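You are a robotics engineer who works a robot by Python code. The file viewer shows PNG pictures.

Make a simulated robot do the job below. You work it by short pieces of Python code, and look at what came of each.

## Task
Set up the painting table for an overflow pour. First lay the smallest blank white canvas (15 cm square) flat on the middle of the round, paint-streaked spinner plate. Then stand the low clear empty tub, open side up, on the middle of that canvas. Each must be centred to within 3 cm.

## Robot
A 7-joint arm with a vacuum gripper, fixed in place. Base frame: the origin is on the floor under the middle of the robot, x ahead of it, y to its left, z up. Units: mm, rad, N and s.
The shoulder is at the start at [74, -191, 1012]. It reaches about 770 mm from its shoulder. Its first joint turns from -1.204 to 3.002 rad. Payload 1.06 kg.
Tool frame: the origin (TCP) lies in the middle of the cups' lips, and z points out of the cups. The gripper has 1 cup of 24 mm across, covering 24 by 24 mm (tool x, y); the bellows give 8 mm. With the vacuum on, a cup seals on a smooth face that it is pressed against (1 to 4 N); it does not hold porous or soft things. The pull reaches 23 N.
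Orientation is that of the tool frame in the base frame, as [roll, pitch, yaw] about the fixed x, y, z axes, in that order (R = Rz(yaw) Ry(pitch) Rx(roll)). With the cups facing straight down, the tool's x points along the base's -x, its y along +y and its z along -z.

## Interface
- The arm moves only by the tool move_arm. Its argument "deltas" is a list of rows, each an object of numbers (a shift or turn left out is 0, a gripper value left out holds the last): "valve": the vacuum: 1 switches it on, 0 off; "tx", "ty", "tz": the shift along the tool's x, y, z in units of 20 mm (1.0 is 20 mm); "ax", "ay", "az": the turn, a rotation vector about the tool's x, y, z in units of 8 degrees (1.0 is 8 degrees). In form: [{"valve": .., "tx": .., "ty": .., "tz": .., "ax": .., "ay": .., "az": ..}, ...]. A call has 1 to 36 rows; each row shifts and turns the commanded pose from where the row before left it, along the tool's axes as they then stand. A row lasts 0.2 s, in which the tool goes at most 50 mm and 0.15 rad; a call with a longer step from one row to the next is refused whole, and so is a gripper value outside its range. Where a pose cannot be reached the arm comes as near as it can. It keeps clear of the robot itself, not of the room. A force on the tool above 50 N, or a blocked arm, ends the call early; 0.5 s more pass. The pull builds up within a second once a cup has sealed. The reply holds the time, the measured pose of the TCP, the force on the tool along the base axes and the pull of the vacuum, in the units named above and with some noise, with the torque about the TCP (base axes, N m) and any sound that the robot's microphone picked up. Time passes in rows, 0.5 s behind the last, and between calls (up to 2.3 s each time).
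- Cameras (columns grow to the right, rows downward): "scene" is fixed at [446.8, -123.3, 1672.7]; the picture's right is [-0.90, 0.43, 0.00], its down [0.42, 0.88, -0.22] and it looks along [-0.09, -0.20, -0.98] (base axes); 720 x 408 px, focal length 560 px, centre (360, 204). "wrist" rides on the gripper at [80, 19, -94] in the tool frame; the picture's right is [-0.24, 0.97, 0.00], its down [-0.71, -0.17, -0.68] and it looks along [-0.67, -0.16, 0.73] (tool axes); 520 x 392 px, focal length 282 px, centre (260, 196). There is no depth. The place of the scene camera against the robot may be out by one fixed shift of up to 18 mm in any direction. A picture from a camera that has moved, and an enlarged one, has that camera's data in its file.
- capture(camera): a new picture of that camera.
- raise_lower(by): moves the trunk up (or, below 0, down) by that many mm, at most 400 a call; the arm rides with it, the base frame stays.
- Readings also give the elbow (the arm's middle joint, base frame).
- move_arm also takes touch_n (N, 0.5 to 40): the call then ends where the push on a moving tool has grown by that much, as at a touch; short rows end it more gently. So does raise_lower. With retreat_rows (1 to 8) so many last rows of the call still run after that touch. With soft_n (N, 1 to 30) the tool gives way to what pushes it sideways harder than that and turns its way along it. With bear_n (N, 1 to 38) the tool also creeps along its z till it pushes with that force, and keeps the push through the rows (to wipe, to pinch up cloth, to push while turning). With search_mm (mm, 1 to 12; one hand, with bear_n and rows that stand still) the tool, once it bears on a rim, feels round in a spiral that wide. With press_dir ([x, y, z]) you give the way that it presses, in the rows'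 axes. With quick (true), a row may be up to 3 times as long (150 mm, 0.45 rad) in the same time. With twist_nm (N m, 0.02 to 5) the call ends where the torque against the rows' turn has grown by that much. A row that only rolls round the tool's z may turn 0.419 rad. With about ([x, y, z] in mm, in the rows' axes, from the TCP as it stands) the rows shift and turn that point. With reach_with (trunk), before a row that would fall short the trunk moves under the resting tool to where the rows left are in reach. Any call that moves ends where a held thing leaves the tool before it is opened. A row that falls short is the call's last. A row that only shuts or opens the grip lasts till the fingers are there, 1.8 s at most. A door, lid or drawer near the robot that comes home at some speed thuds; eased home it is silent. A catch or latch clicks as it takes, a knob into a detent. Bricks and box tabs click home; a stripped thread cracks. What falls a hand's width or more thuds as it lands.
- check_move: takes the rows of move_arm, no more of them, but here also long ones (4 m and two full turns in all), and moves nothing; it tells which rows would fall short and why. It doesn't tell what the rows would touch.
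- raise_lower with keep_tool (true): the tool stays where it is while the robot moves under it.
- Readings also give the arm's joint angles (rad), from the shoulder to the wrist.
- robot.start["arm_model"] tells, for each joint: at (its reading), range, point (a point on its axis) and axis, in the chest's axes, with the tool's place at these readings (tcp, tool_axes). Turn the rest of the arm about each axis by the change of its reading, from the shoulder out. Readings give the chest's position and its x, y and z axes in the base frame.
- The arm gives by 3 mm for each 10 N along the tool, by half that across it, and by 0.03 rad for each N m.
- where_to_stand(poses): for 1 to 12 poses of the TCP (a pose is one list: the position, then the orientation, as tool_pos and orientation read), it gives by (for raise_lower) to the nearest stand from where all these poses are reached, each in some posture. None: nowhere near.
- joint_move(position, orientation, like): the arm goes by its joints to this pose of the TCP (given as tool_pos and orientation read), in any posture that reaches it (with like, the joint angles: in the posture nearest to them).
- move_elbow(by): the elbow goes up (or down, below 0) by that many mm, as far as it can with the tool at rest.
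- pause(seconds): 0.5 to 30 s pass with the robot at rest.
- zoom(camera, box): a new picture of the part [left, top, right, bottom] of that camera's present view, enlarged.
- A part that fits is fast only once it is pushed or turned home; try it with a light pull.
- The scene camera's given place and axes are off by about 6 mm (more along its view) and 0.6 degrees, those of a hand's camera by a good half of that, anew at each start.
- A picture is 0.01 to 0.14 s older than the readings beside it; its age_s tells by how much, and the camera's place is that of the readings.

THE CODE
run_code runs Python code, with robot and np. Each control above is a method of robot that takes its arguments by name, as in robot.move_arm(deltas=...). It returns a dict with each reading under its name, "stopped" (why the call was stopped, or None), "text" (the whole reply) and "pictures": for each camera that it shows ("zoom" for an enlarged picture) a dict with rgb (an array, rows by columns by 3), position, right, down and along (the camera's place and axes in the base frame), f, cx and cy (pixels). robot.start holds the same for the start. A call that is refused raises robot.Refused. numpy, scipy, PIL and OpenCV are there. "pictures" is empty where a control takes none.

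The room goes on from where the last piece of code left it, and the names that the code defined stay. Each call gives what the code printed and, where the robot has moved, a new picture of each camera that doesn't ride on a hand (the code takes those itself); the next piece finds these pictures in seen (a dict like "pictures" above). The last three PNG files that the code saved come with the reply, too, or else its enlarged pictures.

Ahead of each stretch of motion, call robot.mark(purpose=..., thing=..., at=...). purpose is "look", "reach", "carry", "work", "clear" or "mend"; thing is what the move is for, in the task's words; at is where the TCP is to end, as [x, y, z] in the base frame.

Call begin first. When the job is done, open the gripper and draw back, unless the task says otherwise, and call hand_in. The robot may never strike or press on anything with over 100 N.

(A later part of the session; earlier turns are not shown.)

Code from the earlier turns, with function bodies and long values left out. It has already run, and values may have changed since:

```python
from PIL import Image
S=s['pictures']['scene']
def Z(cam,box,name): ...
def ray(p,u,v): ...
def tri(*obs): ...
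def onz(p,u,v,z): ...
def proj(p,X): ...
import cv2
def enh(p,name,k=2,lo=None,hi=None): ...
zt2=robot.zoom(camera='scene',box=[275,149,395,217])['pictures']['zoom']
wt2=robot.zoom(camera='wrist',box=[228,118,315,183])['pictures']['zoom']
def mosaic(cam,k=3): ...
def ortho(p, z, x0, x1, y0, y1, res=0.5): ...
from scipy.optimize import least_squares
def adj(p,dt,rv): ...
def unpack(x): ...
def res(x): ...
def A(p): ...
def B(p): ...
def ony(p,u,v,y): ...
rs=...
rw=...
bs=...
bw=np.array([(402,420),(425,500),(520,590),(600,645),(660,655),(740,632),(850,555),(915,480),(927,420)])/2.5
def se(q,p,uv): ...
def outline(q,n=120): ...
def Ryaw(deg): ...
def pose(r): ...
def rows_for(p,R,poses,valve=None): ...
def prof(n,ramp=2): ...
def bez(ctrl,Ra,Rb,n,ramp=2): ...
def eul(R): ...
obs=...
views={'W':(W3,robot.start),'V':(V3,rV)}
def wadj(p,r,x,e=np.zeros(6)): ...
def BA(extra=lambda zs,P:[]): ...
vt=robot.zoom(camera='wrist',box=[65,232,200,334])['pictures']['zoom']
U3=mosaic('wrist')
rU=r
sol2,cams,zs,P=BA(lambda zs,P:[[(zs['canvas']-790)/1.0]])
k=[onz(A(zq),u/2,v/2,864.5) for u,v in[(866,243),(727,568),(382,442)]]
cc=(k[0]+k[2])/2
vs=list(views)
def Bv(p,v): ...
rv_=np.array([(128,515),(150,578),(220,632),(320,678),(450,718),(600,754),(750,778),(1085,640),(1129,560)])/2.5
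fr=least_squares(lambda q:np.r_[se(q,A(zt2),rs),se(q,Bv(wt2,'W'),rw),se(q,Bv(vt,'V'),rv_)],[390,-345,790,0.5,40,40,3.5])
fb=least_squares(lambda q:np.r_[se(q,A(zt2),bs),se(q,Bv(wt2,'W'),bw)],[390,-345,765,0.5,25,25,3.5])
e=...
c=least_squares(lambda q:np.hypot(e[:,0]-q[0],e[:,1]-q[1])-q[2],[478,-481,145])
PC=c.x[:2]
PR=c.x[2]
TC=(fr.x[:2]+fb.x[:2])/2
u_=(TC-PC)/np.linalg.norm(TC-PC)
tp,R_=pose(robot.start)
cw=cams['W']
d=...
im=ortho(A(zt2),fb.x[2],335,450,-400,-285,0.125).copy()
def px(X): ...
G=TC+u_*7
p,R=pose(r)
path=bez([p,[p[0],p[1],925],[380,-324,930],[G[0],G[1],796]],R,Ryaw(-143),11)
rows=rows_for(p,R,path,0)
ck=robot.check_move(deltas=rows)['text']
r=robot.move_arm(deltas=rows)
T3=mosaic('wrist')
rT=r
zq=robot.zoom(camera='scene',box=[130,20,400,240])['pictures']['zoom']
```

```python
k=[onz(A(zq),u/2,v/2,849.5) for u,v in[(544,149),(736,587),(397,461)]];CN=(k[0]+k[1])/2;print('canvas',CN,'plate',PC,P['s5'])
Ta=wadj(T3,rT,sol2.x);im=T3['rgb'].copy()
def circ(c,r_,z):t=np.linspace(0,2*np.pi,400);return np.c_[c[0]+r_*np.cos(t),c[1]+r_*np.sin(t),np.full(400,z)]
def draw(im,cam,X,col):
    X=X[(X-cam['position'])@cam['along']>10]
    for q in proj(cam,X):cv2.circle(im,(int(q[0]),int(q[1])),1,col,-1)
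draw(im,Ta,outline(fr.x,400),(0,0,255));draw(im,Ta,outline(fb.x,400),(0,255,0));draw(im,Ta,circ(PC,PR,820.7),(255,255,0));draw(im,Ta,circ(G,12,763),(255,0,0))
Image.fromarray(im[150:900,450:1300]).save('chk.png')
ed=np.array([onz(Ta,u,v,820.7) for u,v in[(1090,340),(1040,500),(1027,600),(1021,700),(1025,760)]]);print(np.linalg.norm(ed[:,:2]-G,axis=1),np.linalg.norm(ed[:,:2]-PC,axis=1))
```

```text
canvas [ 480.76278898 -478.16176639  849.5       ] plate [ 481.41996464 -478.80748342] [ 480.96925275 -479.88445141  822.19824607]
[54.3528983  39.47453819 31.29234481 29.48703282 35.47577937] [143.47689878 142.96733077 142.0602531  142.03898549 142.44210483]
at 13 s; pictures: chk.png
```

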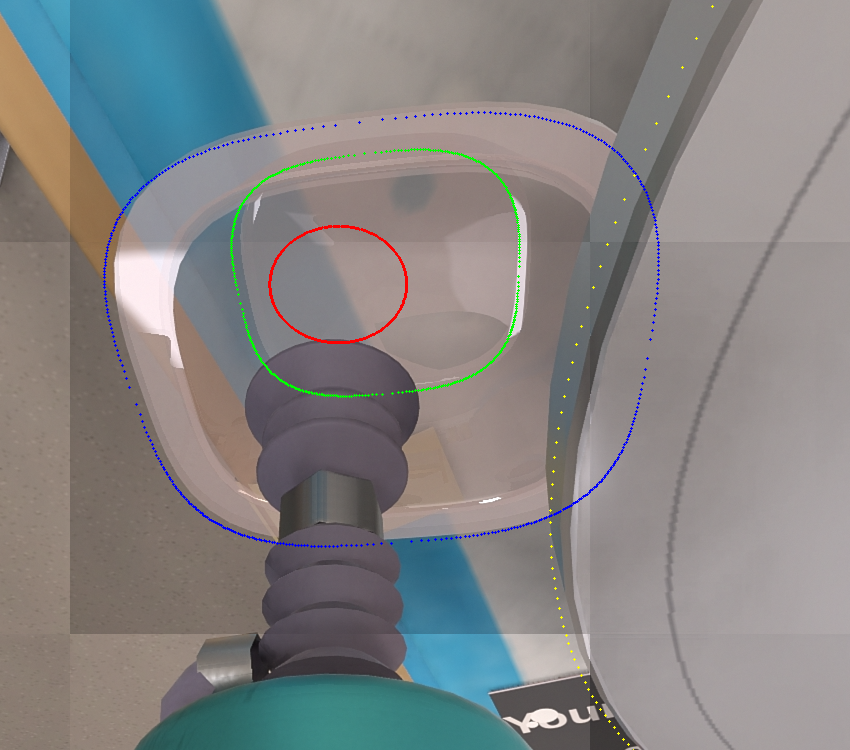

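```python
cpt=robot.capture(camera='wrist');print(cpt.get('tool_pos'),cpt.get('orientation'),cpt['pictures']['wrist']['position'],T3['position'])
p,R=pose(cpt) if 'tool_pos' in cpt else (np.r_[G,796.],Ryaw(-143))
TC2=TC-2*u_+np.array([0.9,0.4]);G2=TC2+6.5*u_;print(G2)
path=[([G2[0],G2[1],z_],Ryaw(-143)) for z_ in (784,775,769,765,762.5,760,757.5,755)]
r=robot.move_arm(deltas=rows_for(p,R,path,1),touch_n=3);print(r['text'])
g=robot.capture(camera='wrist')['pictures']['wrist'];enh(g,'g.png',2,0,255)
```

```text
None None [ 463.9 -302.5  889.8] [ 463.9 -302.5  889.8]
[ 389.84391403 -337.91429371]
time_s: 15.6
tool_pos: [390.9, -336.8, 762.9]
orientation: [-3.137, 0.0, 0.641]
wrist_force: [-0.4, 0.3, -0.2]
wrist_torque: [-0.03, 0.01, -0.04]
pull: 22.9
joint angles: [-0.29, 1.915, 0.461, 1.819, -1.438, 1.11, -0.209]
elbow: [175.9, -471.1, 1067.2]
joints allow a turn about the tool's z of: [3.665, -2.793]
trunk travel left (down, up): [-306.0, 186.0]
chest position: [57.7, -0.2, 1023.6]
chest axes: [[0.843, 0.0, -0.5379], [0.0, 1.0, 0.0], [0.5379, 0.0, 0.843]]
stopped in row 6: the force on the tool changed by as much as was asked; the commanded pose now lies on the row's line, as far along as the tool got
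at 16 s; pictures: scene, g.png
```

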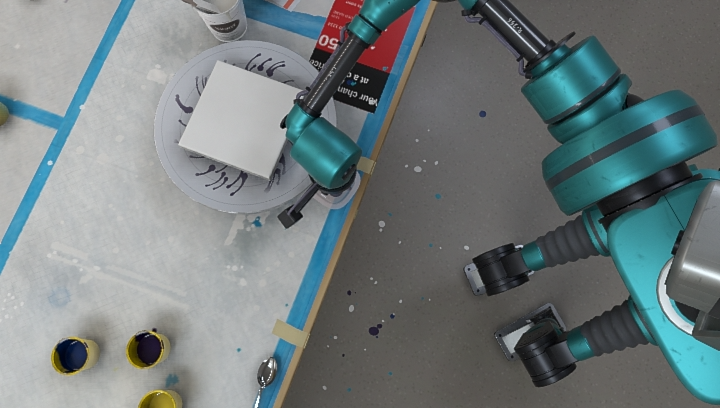

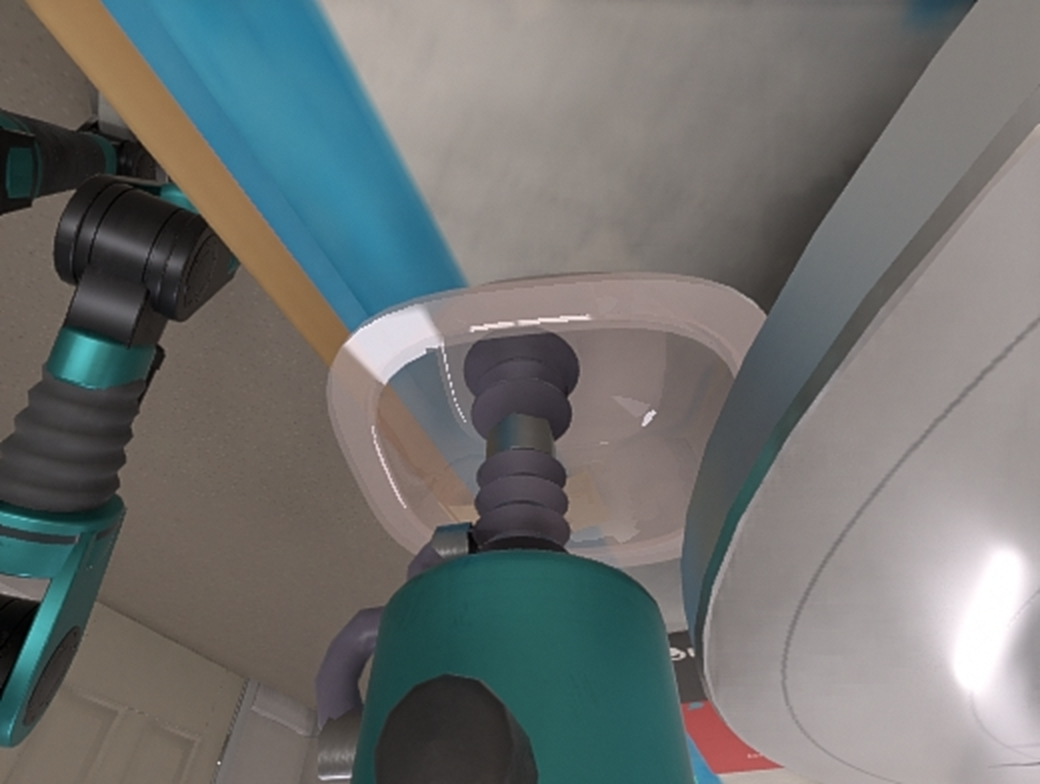

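```python
p,R=pose(r);toff=TC2-p[:2];tg=np.array([480.5,-478.7])-toff;print(toff,tg)
robot.mark(purpose='carry',thing='low clear empty tub',at=[float(tg[0]),float(tg[1]),852])
L=np.linalg.norm(p[:2]-tg);w_=(p[:2]-tg)/L
sz=[(2,766),(10,769),(21,771),(31,775),(36,789),(37,814),(35,842),(28,865),(12,881),(-15,890),(-50,893),(-88,892),(-122,887),(-L+15,879),(-L+3,871),(-L,864)]
path=[(np.r_[p[:2]+s*w_,z_],R) for s,z_ in sz]
rows=rows_for(p,R,path,1);ck=robot.check_move(deltas=rows)['text'];assert 'every row' in ck,ck
r=robot.move_arm(deltas=rows);print(r['text'])
g=robot.capture(camera='wrist')['pictures']['wrist'];enh(g,'g.png',2,0,255)
zq=robot.zoom(camera='scene',box=[150,50,340,190])['pictures']['zoom'];enh(zq,'zq.png',2,0,255)
```

```text
[ 2.51767052 -6.54368268] [ 477.98232948 -472.15631732]
time_s: 19.2
tool_pos: [478.1, -472.5, 866.3]
orientation: [-3.137, 0.0, 0.641]
wrist_force: [-0.3, 0.1, 0.2]
wrist_torque: [0.02, 0.03, 0.0]
pull: 22.4
joint angles: [-0.297, 2.03, 0.543, 1.126, -1.136, 1.382, -0.826]
elbow: [204.3, -456.3, 1087.1]
joints allow a turn about the tool's z of: [4.189, -2.094]
trunk travel left (down, up): [-306.0, 186.0]
chest position: [56.5, 0.8, 1024.8]
chest axes: [[0.8435, 0.0, -0.5371], [0.0, 1.0, 0.0], [0.5371, 0.0, 0.8435]]
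at 19 s; pictures: scene, g.png, zq.png
```

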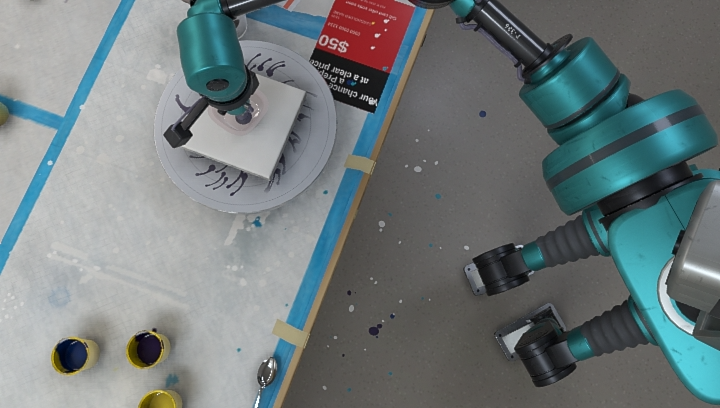

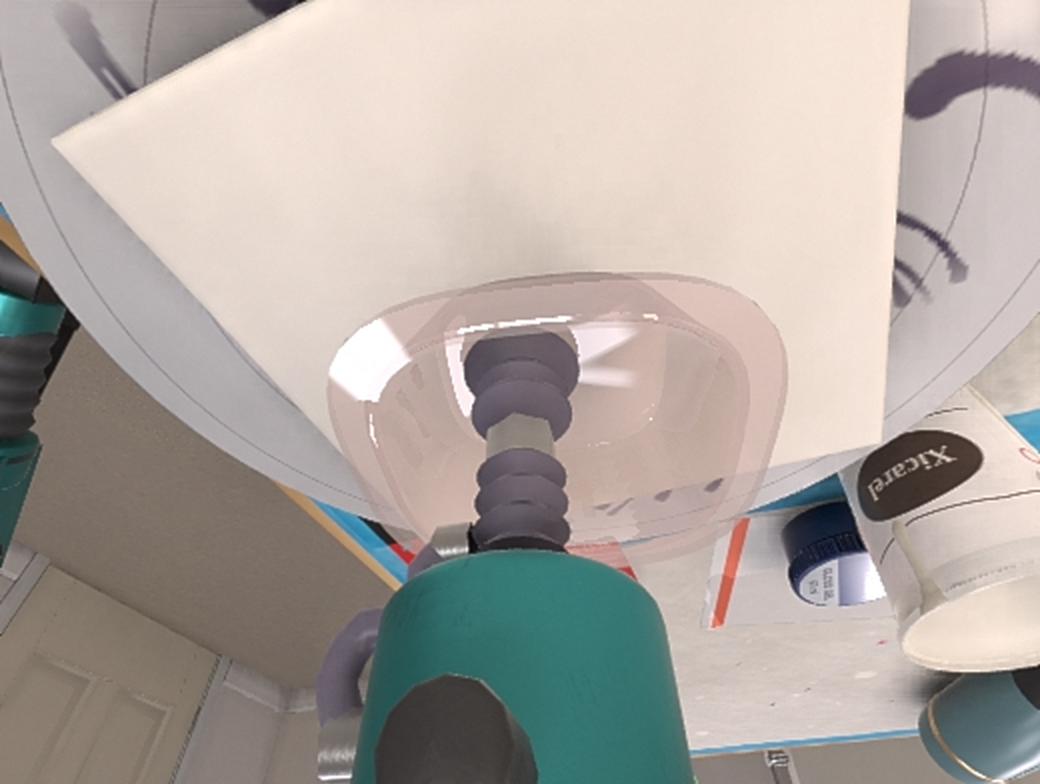

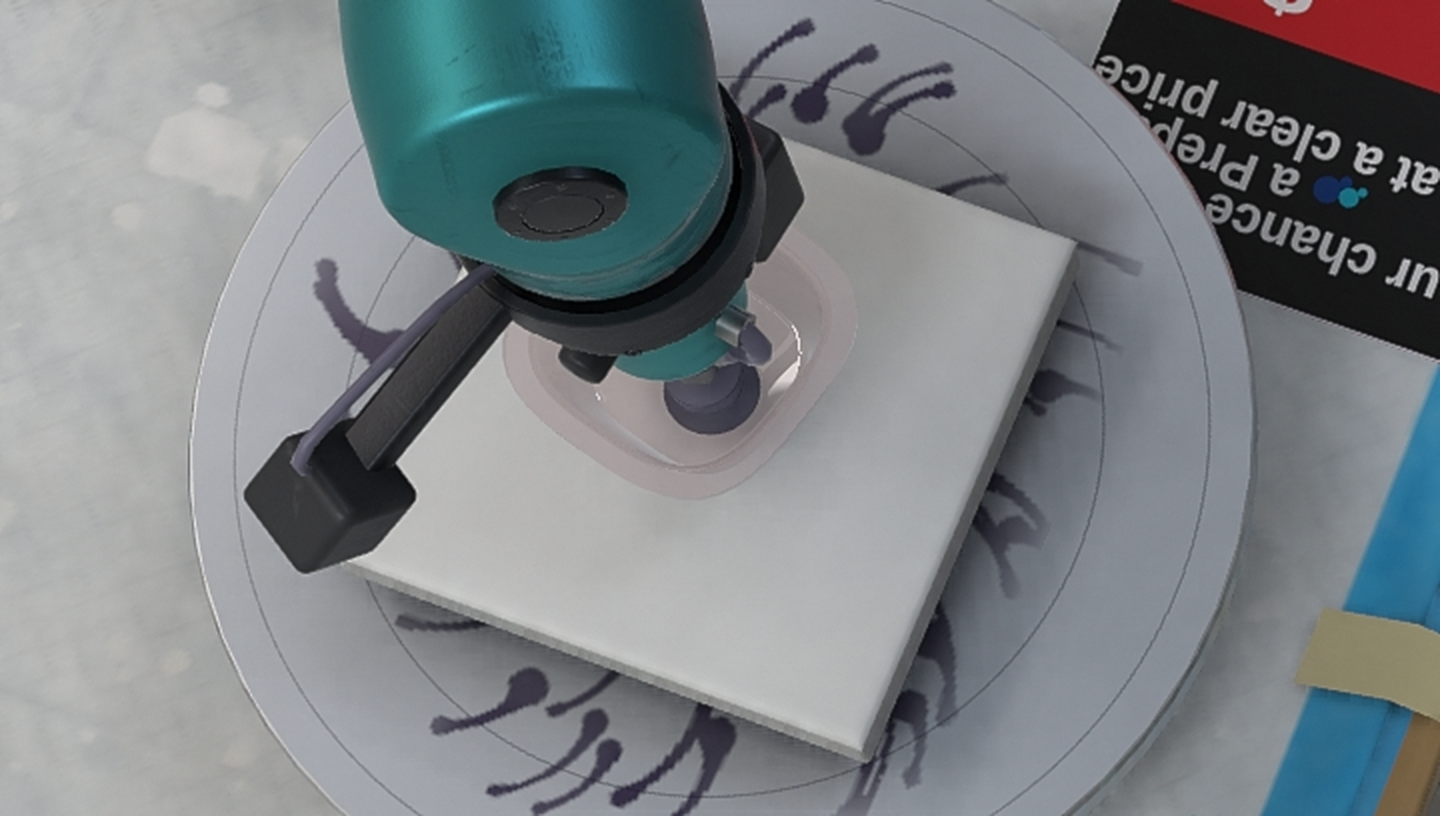

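```python
p,R=pose(r)
path=[([p[0],p[1],z_],R) for z_ in (861,857,854,851.5,849,846.5,844)]
r=robot.move_arm(deltas=rows_for(p,R,path,1),touch_n=2.5);print(r['text'])
```

```text
time_s: 20.8
tool_pos: [477.7, -471.1, 852.4]
orientation: [-3.138, 0.0, 0.641]
wrist_force: [-0.3, 0.2, 0.8]
wrist_torque: [-0.01, -0.03, 0.01]
pull: 23.0
joint angles: [-0.323, 2.028, 0.538, 1.131, -1.131, 1.347, -0.824]
elbow: [202.2, -456.3, 1086.9]
joints allow a turn about the tool's z of: [4.189, -2.094]
trunk travel left (down, up): [-307.0, 185.0]
chest position: [56.5, 0.8, 1024.8]
chest axes: [[0.8435, 0.0, -0.5371], [0.0, 1.0, 0.0], [0.5371, 0.0, 0.8435]]
stopped in row 5: the force on the tool changed by as much as was asked; the commanded pose now lies on the row's line, as far along as the tool got
at 21 s; pictures: scene
```

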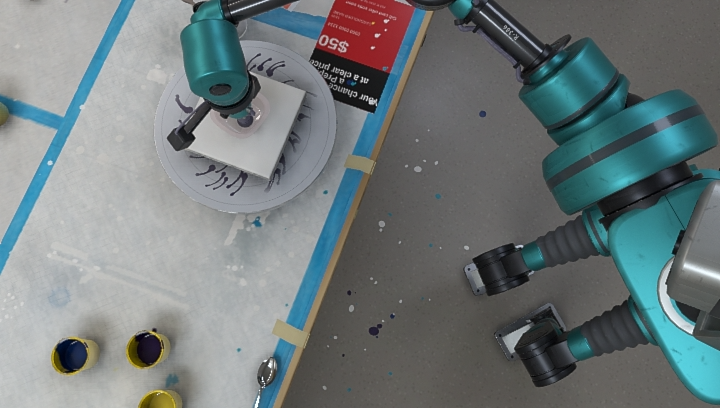

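```python
robot.mark(purpose='clear',thing='low clear empty tub',at=[360,-430,1000])
r=robot.move_arm(deltas=[{'valve':0}]);print(r['pull'],r['tool_pos']);assert r['pull']<2
p,R=pose(r)
path=[(p+[0,0,10],R),(p+[0,0,32],R),(p+[0,0,64],R)]+[(np.array(q,float),R) for q in[(467,-467,950),(442,-459,977),(410,-447,993),(380,-437,999),(360,-430,1000)]]
r=robot.move_arm(deltas=rows_for(p,R,path,0));print(r['text'])
g=robot.capture(camera='wrist')['pictures']['wrist']
zq=robot.zoom(camera='scene',box=[140,35,350,220])['pictures']['zoom'];enh(zq,'zq.png',2,0,255)
```

```text
0.0 [477.7, -471.1, 852.5]
time_s: 23.6
tool_pos: [359.4, -431.9, 1000.5]
orientation: [-3.139, 0.0, 0.641]
wrist_force: [0.7, 0.0, -0.1]
wrist_torque: [0.02, -0.01, -0.03]
pull: 0.1
joint angles: [0.442, 1.74, 0.515, 1.574, -1.386, 1.953, -0.545]
elbow: [107.6, -483.2, 1076.8]
joints allow a turn about the tool's z of: [3.491, -2.443]
trunk travel left (down, up): [-307.0, 185.0]
chest position: [56.5, 0.9, 1024.8]
chest axes: [[0.8435, 0.0, -0.5371], [0.0, 1.0, -0.0001], [0.5371, 0.0, 0.8435]]
at 24 s; pictures: scene, zq.png
```

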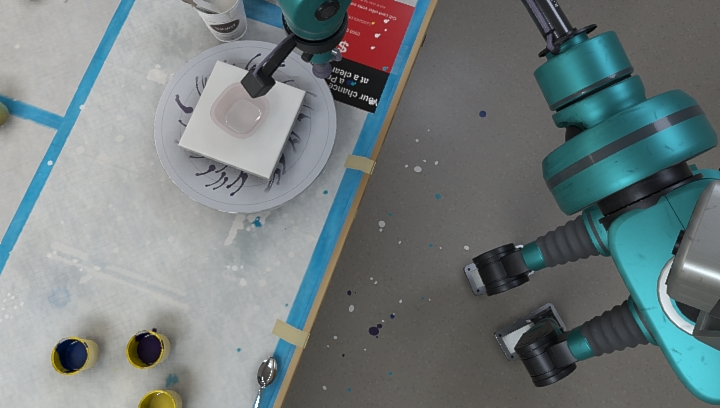

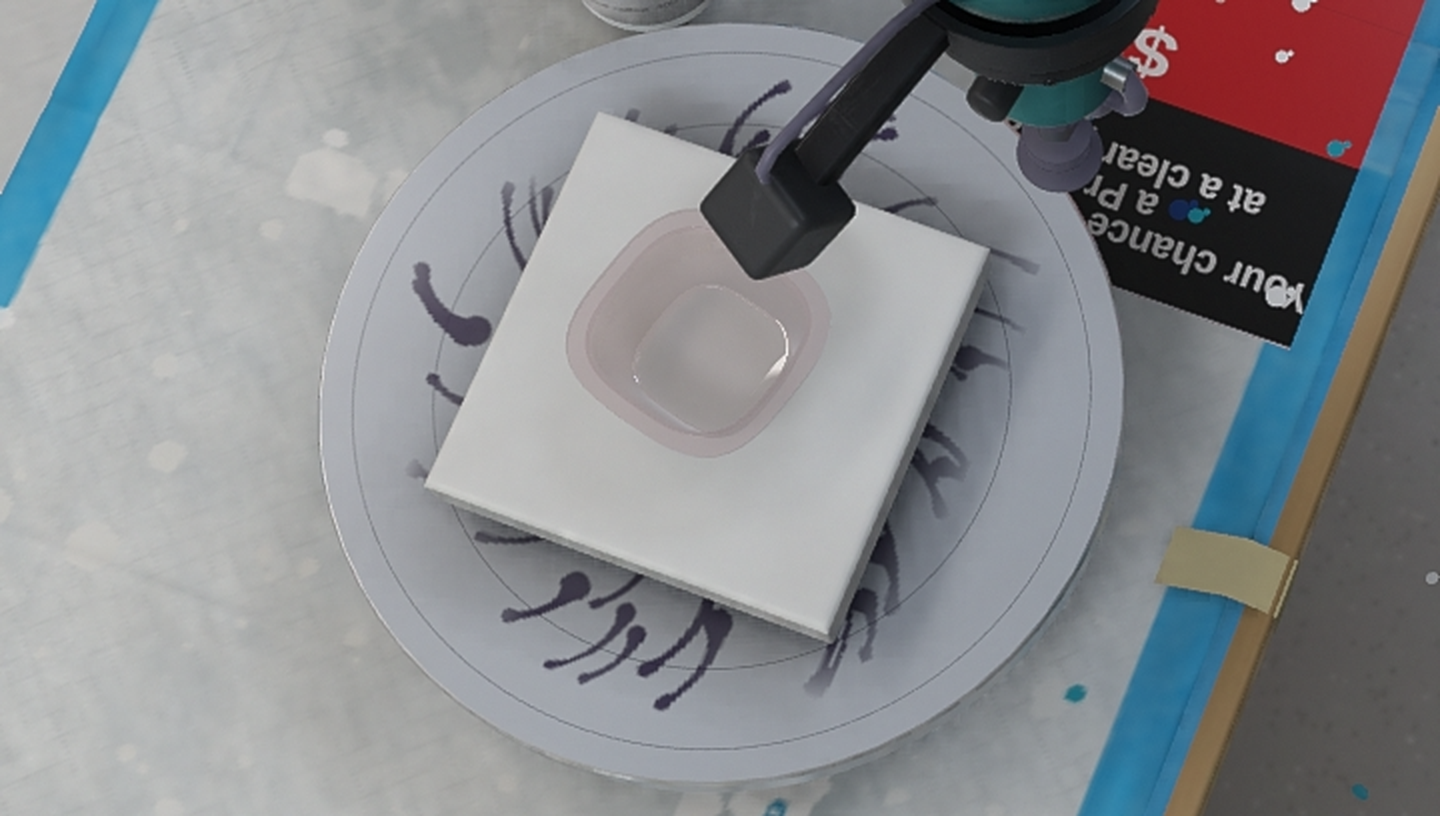

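```python
k=np.array([onz(A(zq),u/2,v/2,849.5) for u,v in[(599,112),(991,249),(830,633),(424,486)]]);CN=k.mean(0)
tb=onz(A(zq),712/2,359/2,853.5);print(k.round(1),'canvas-plate',np.linalg.norm(CN[:2]-PC),'tub-canvas',np.linalg.norm(tb[:2]-CN[:2]))
now=robot.capture(camera='scene')['pictures']['scene']['rgb']
Image.fromarray(np.vstack([S['rgb'],now,np.clip(np.abs(now.astype(int)-S['rgb'])*3,0,255).astype(np.uint8)])).save('diff.png')
```

```text
[[ 481.4 -583.5  849.5]
 [ 374.4 -478.   849.5]
 [ 479.5 -371.7  849.5]
 [ 587.  -477.6  849.5]] canvas-plate 1.3846474206568578 tub-canvas 1.5000787517132466
at 24 s; pictures: diff.png
```

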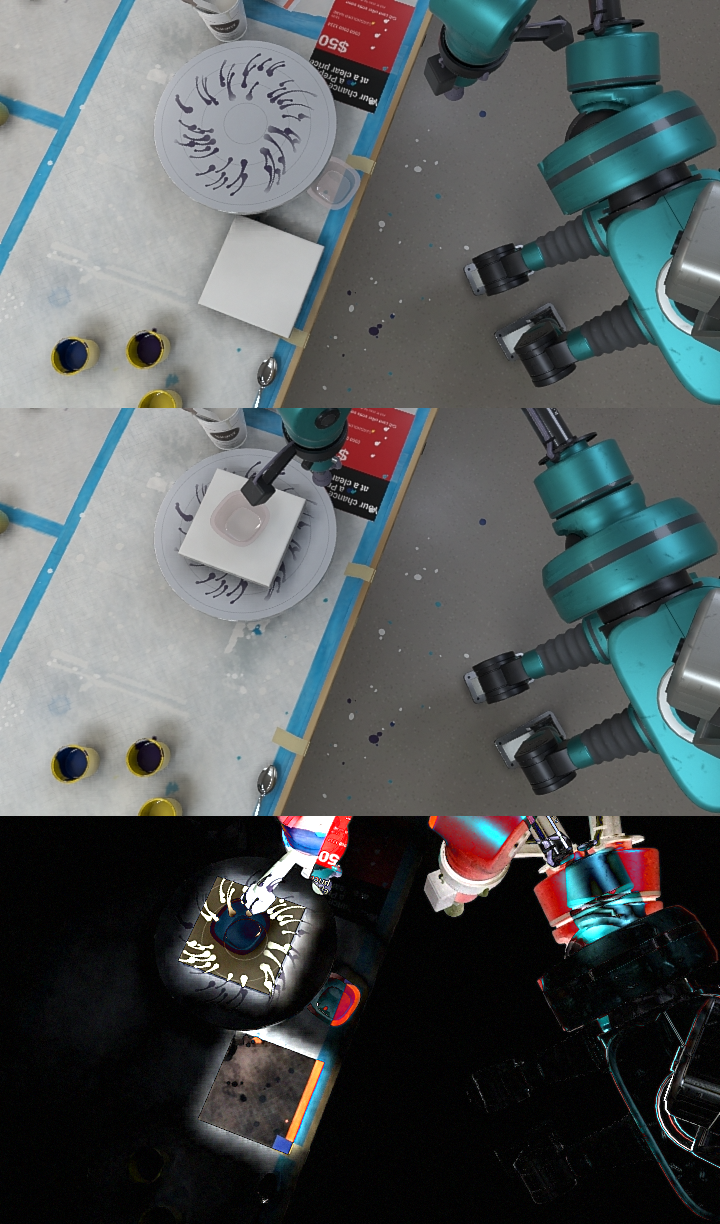

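Request:
hand_in()

```text
Handed in.
```

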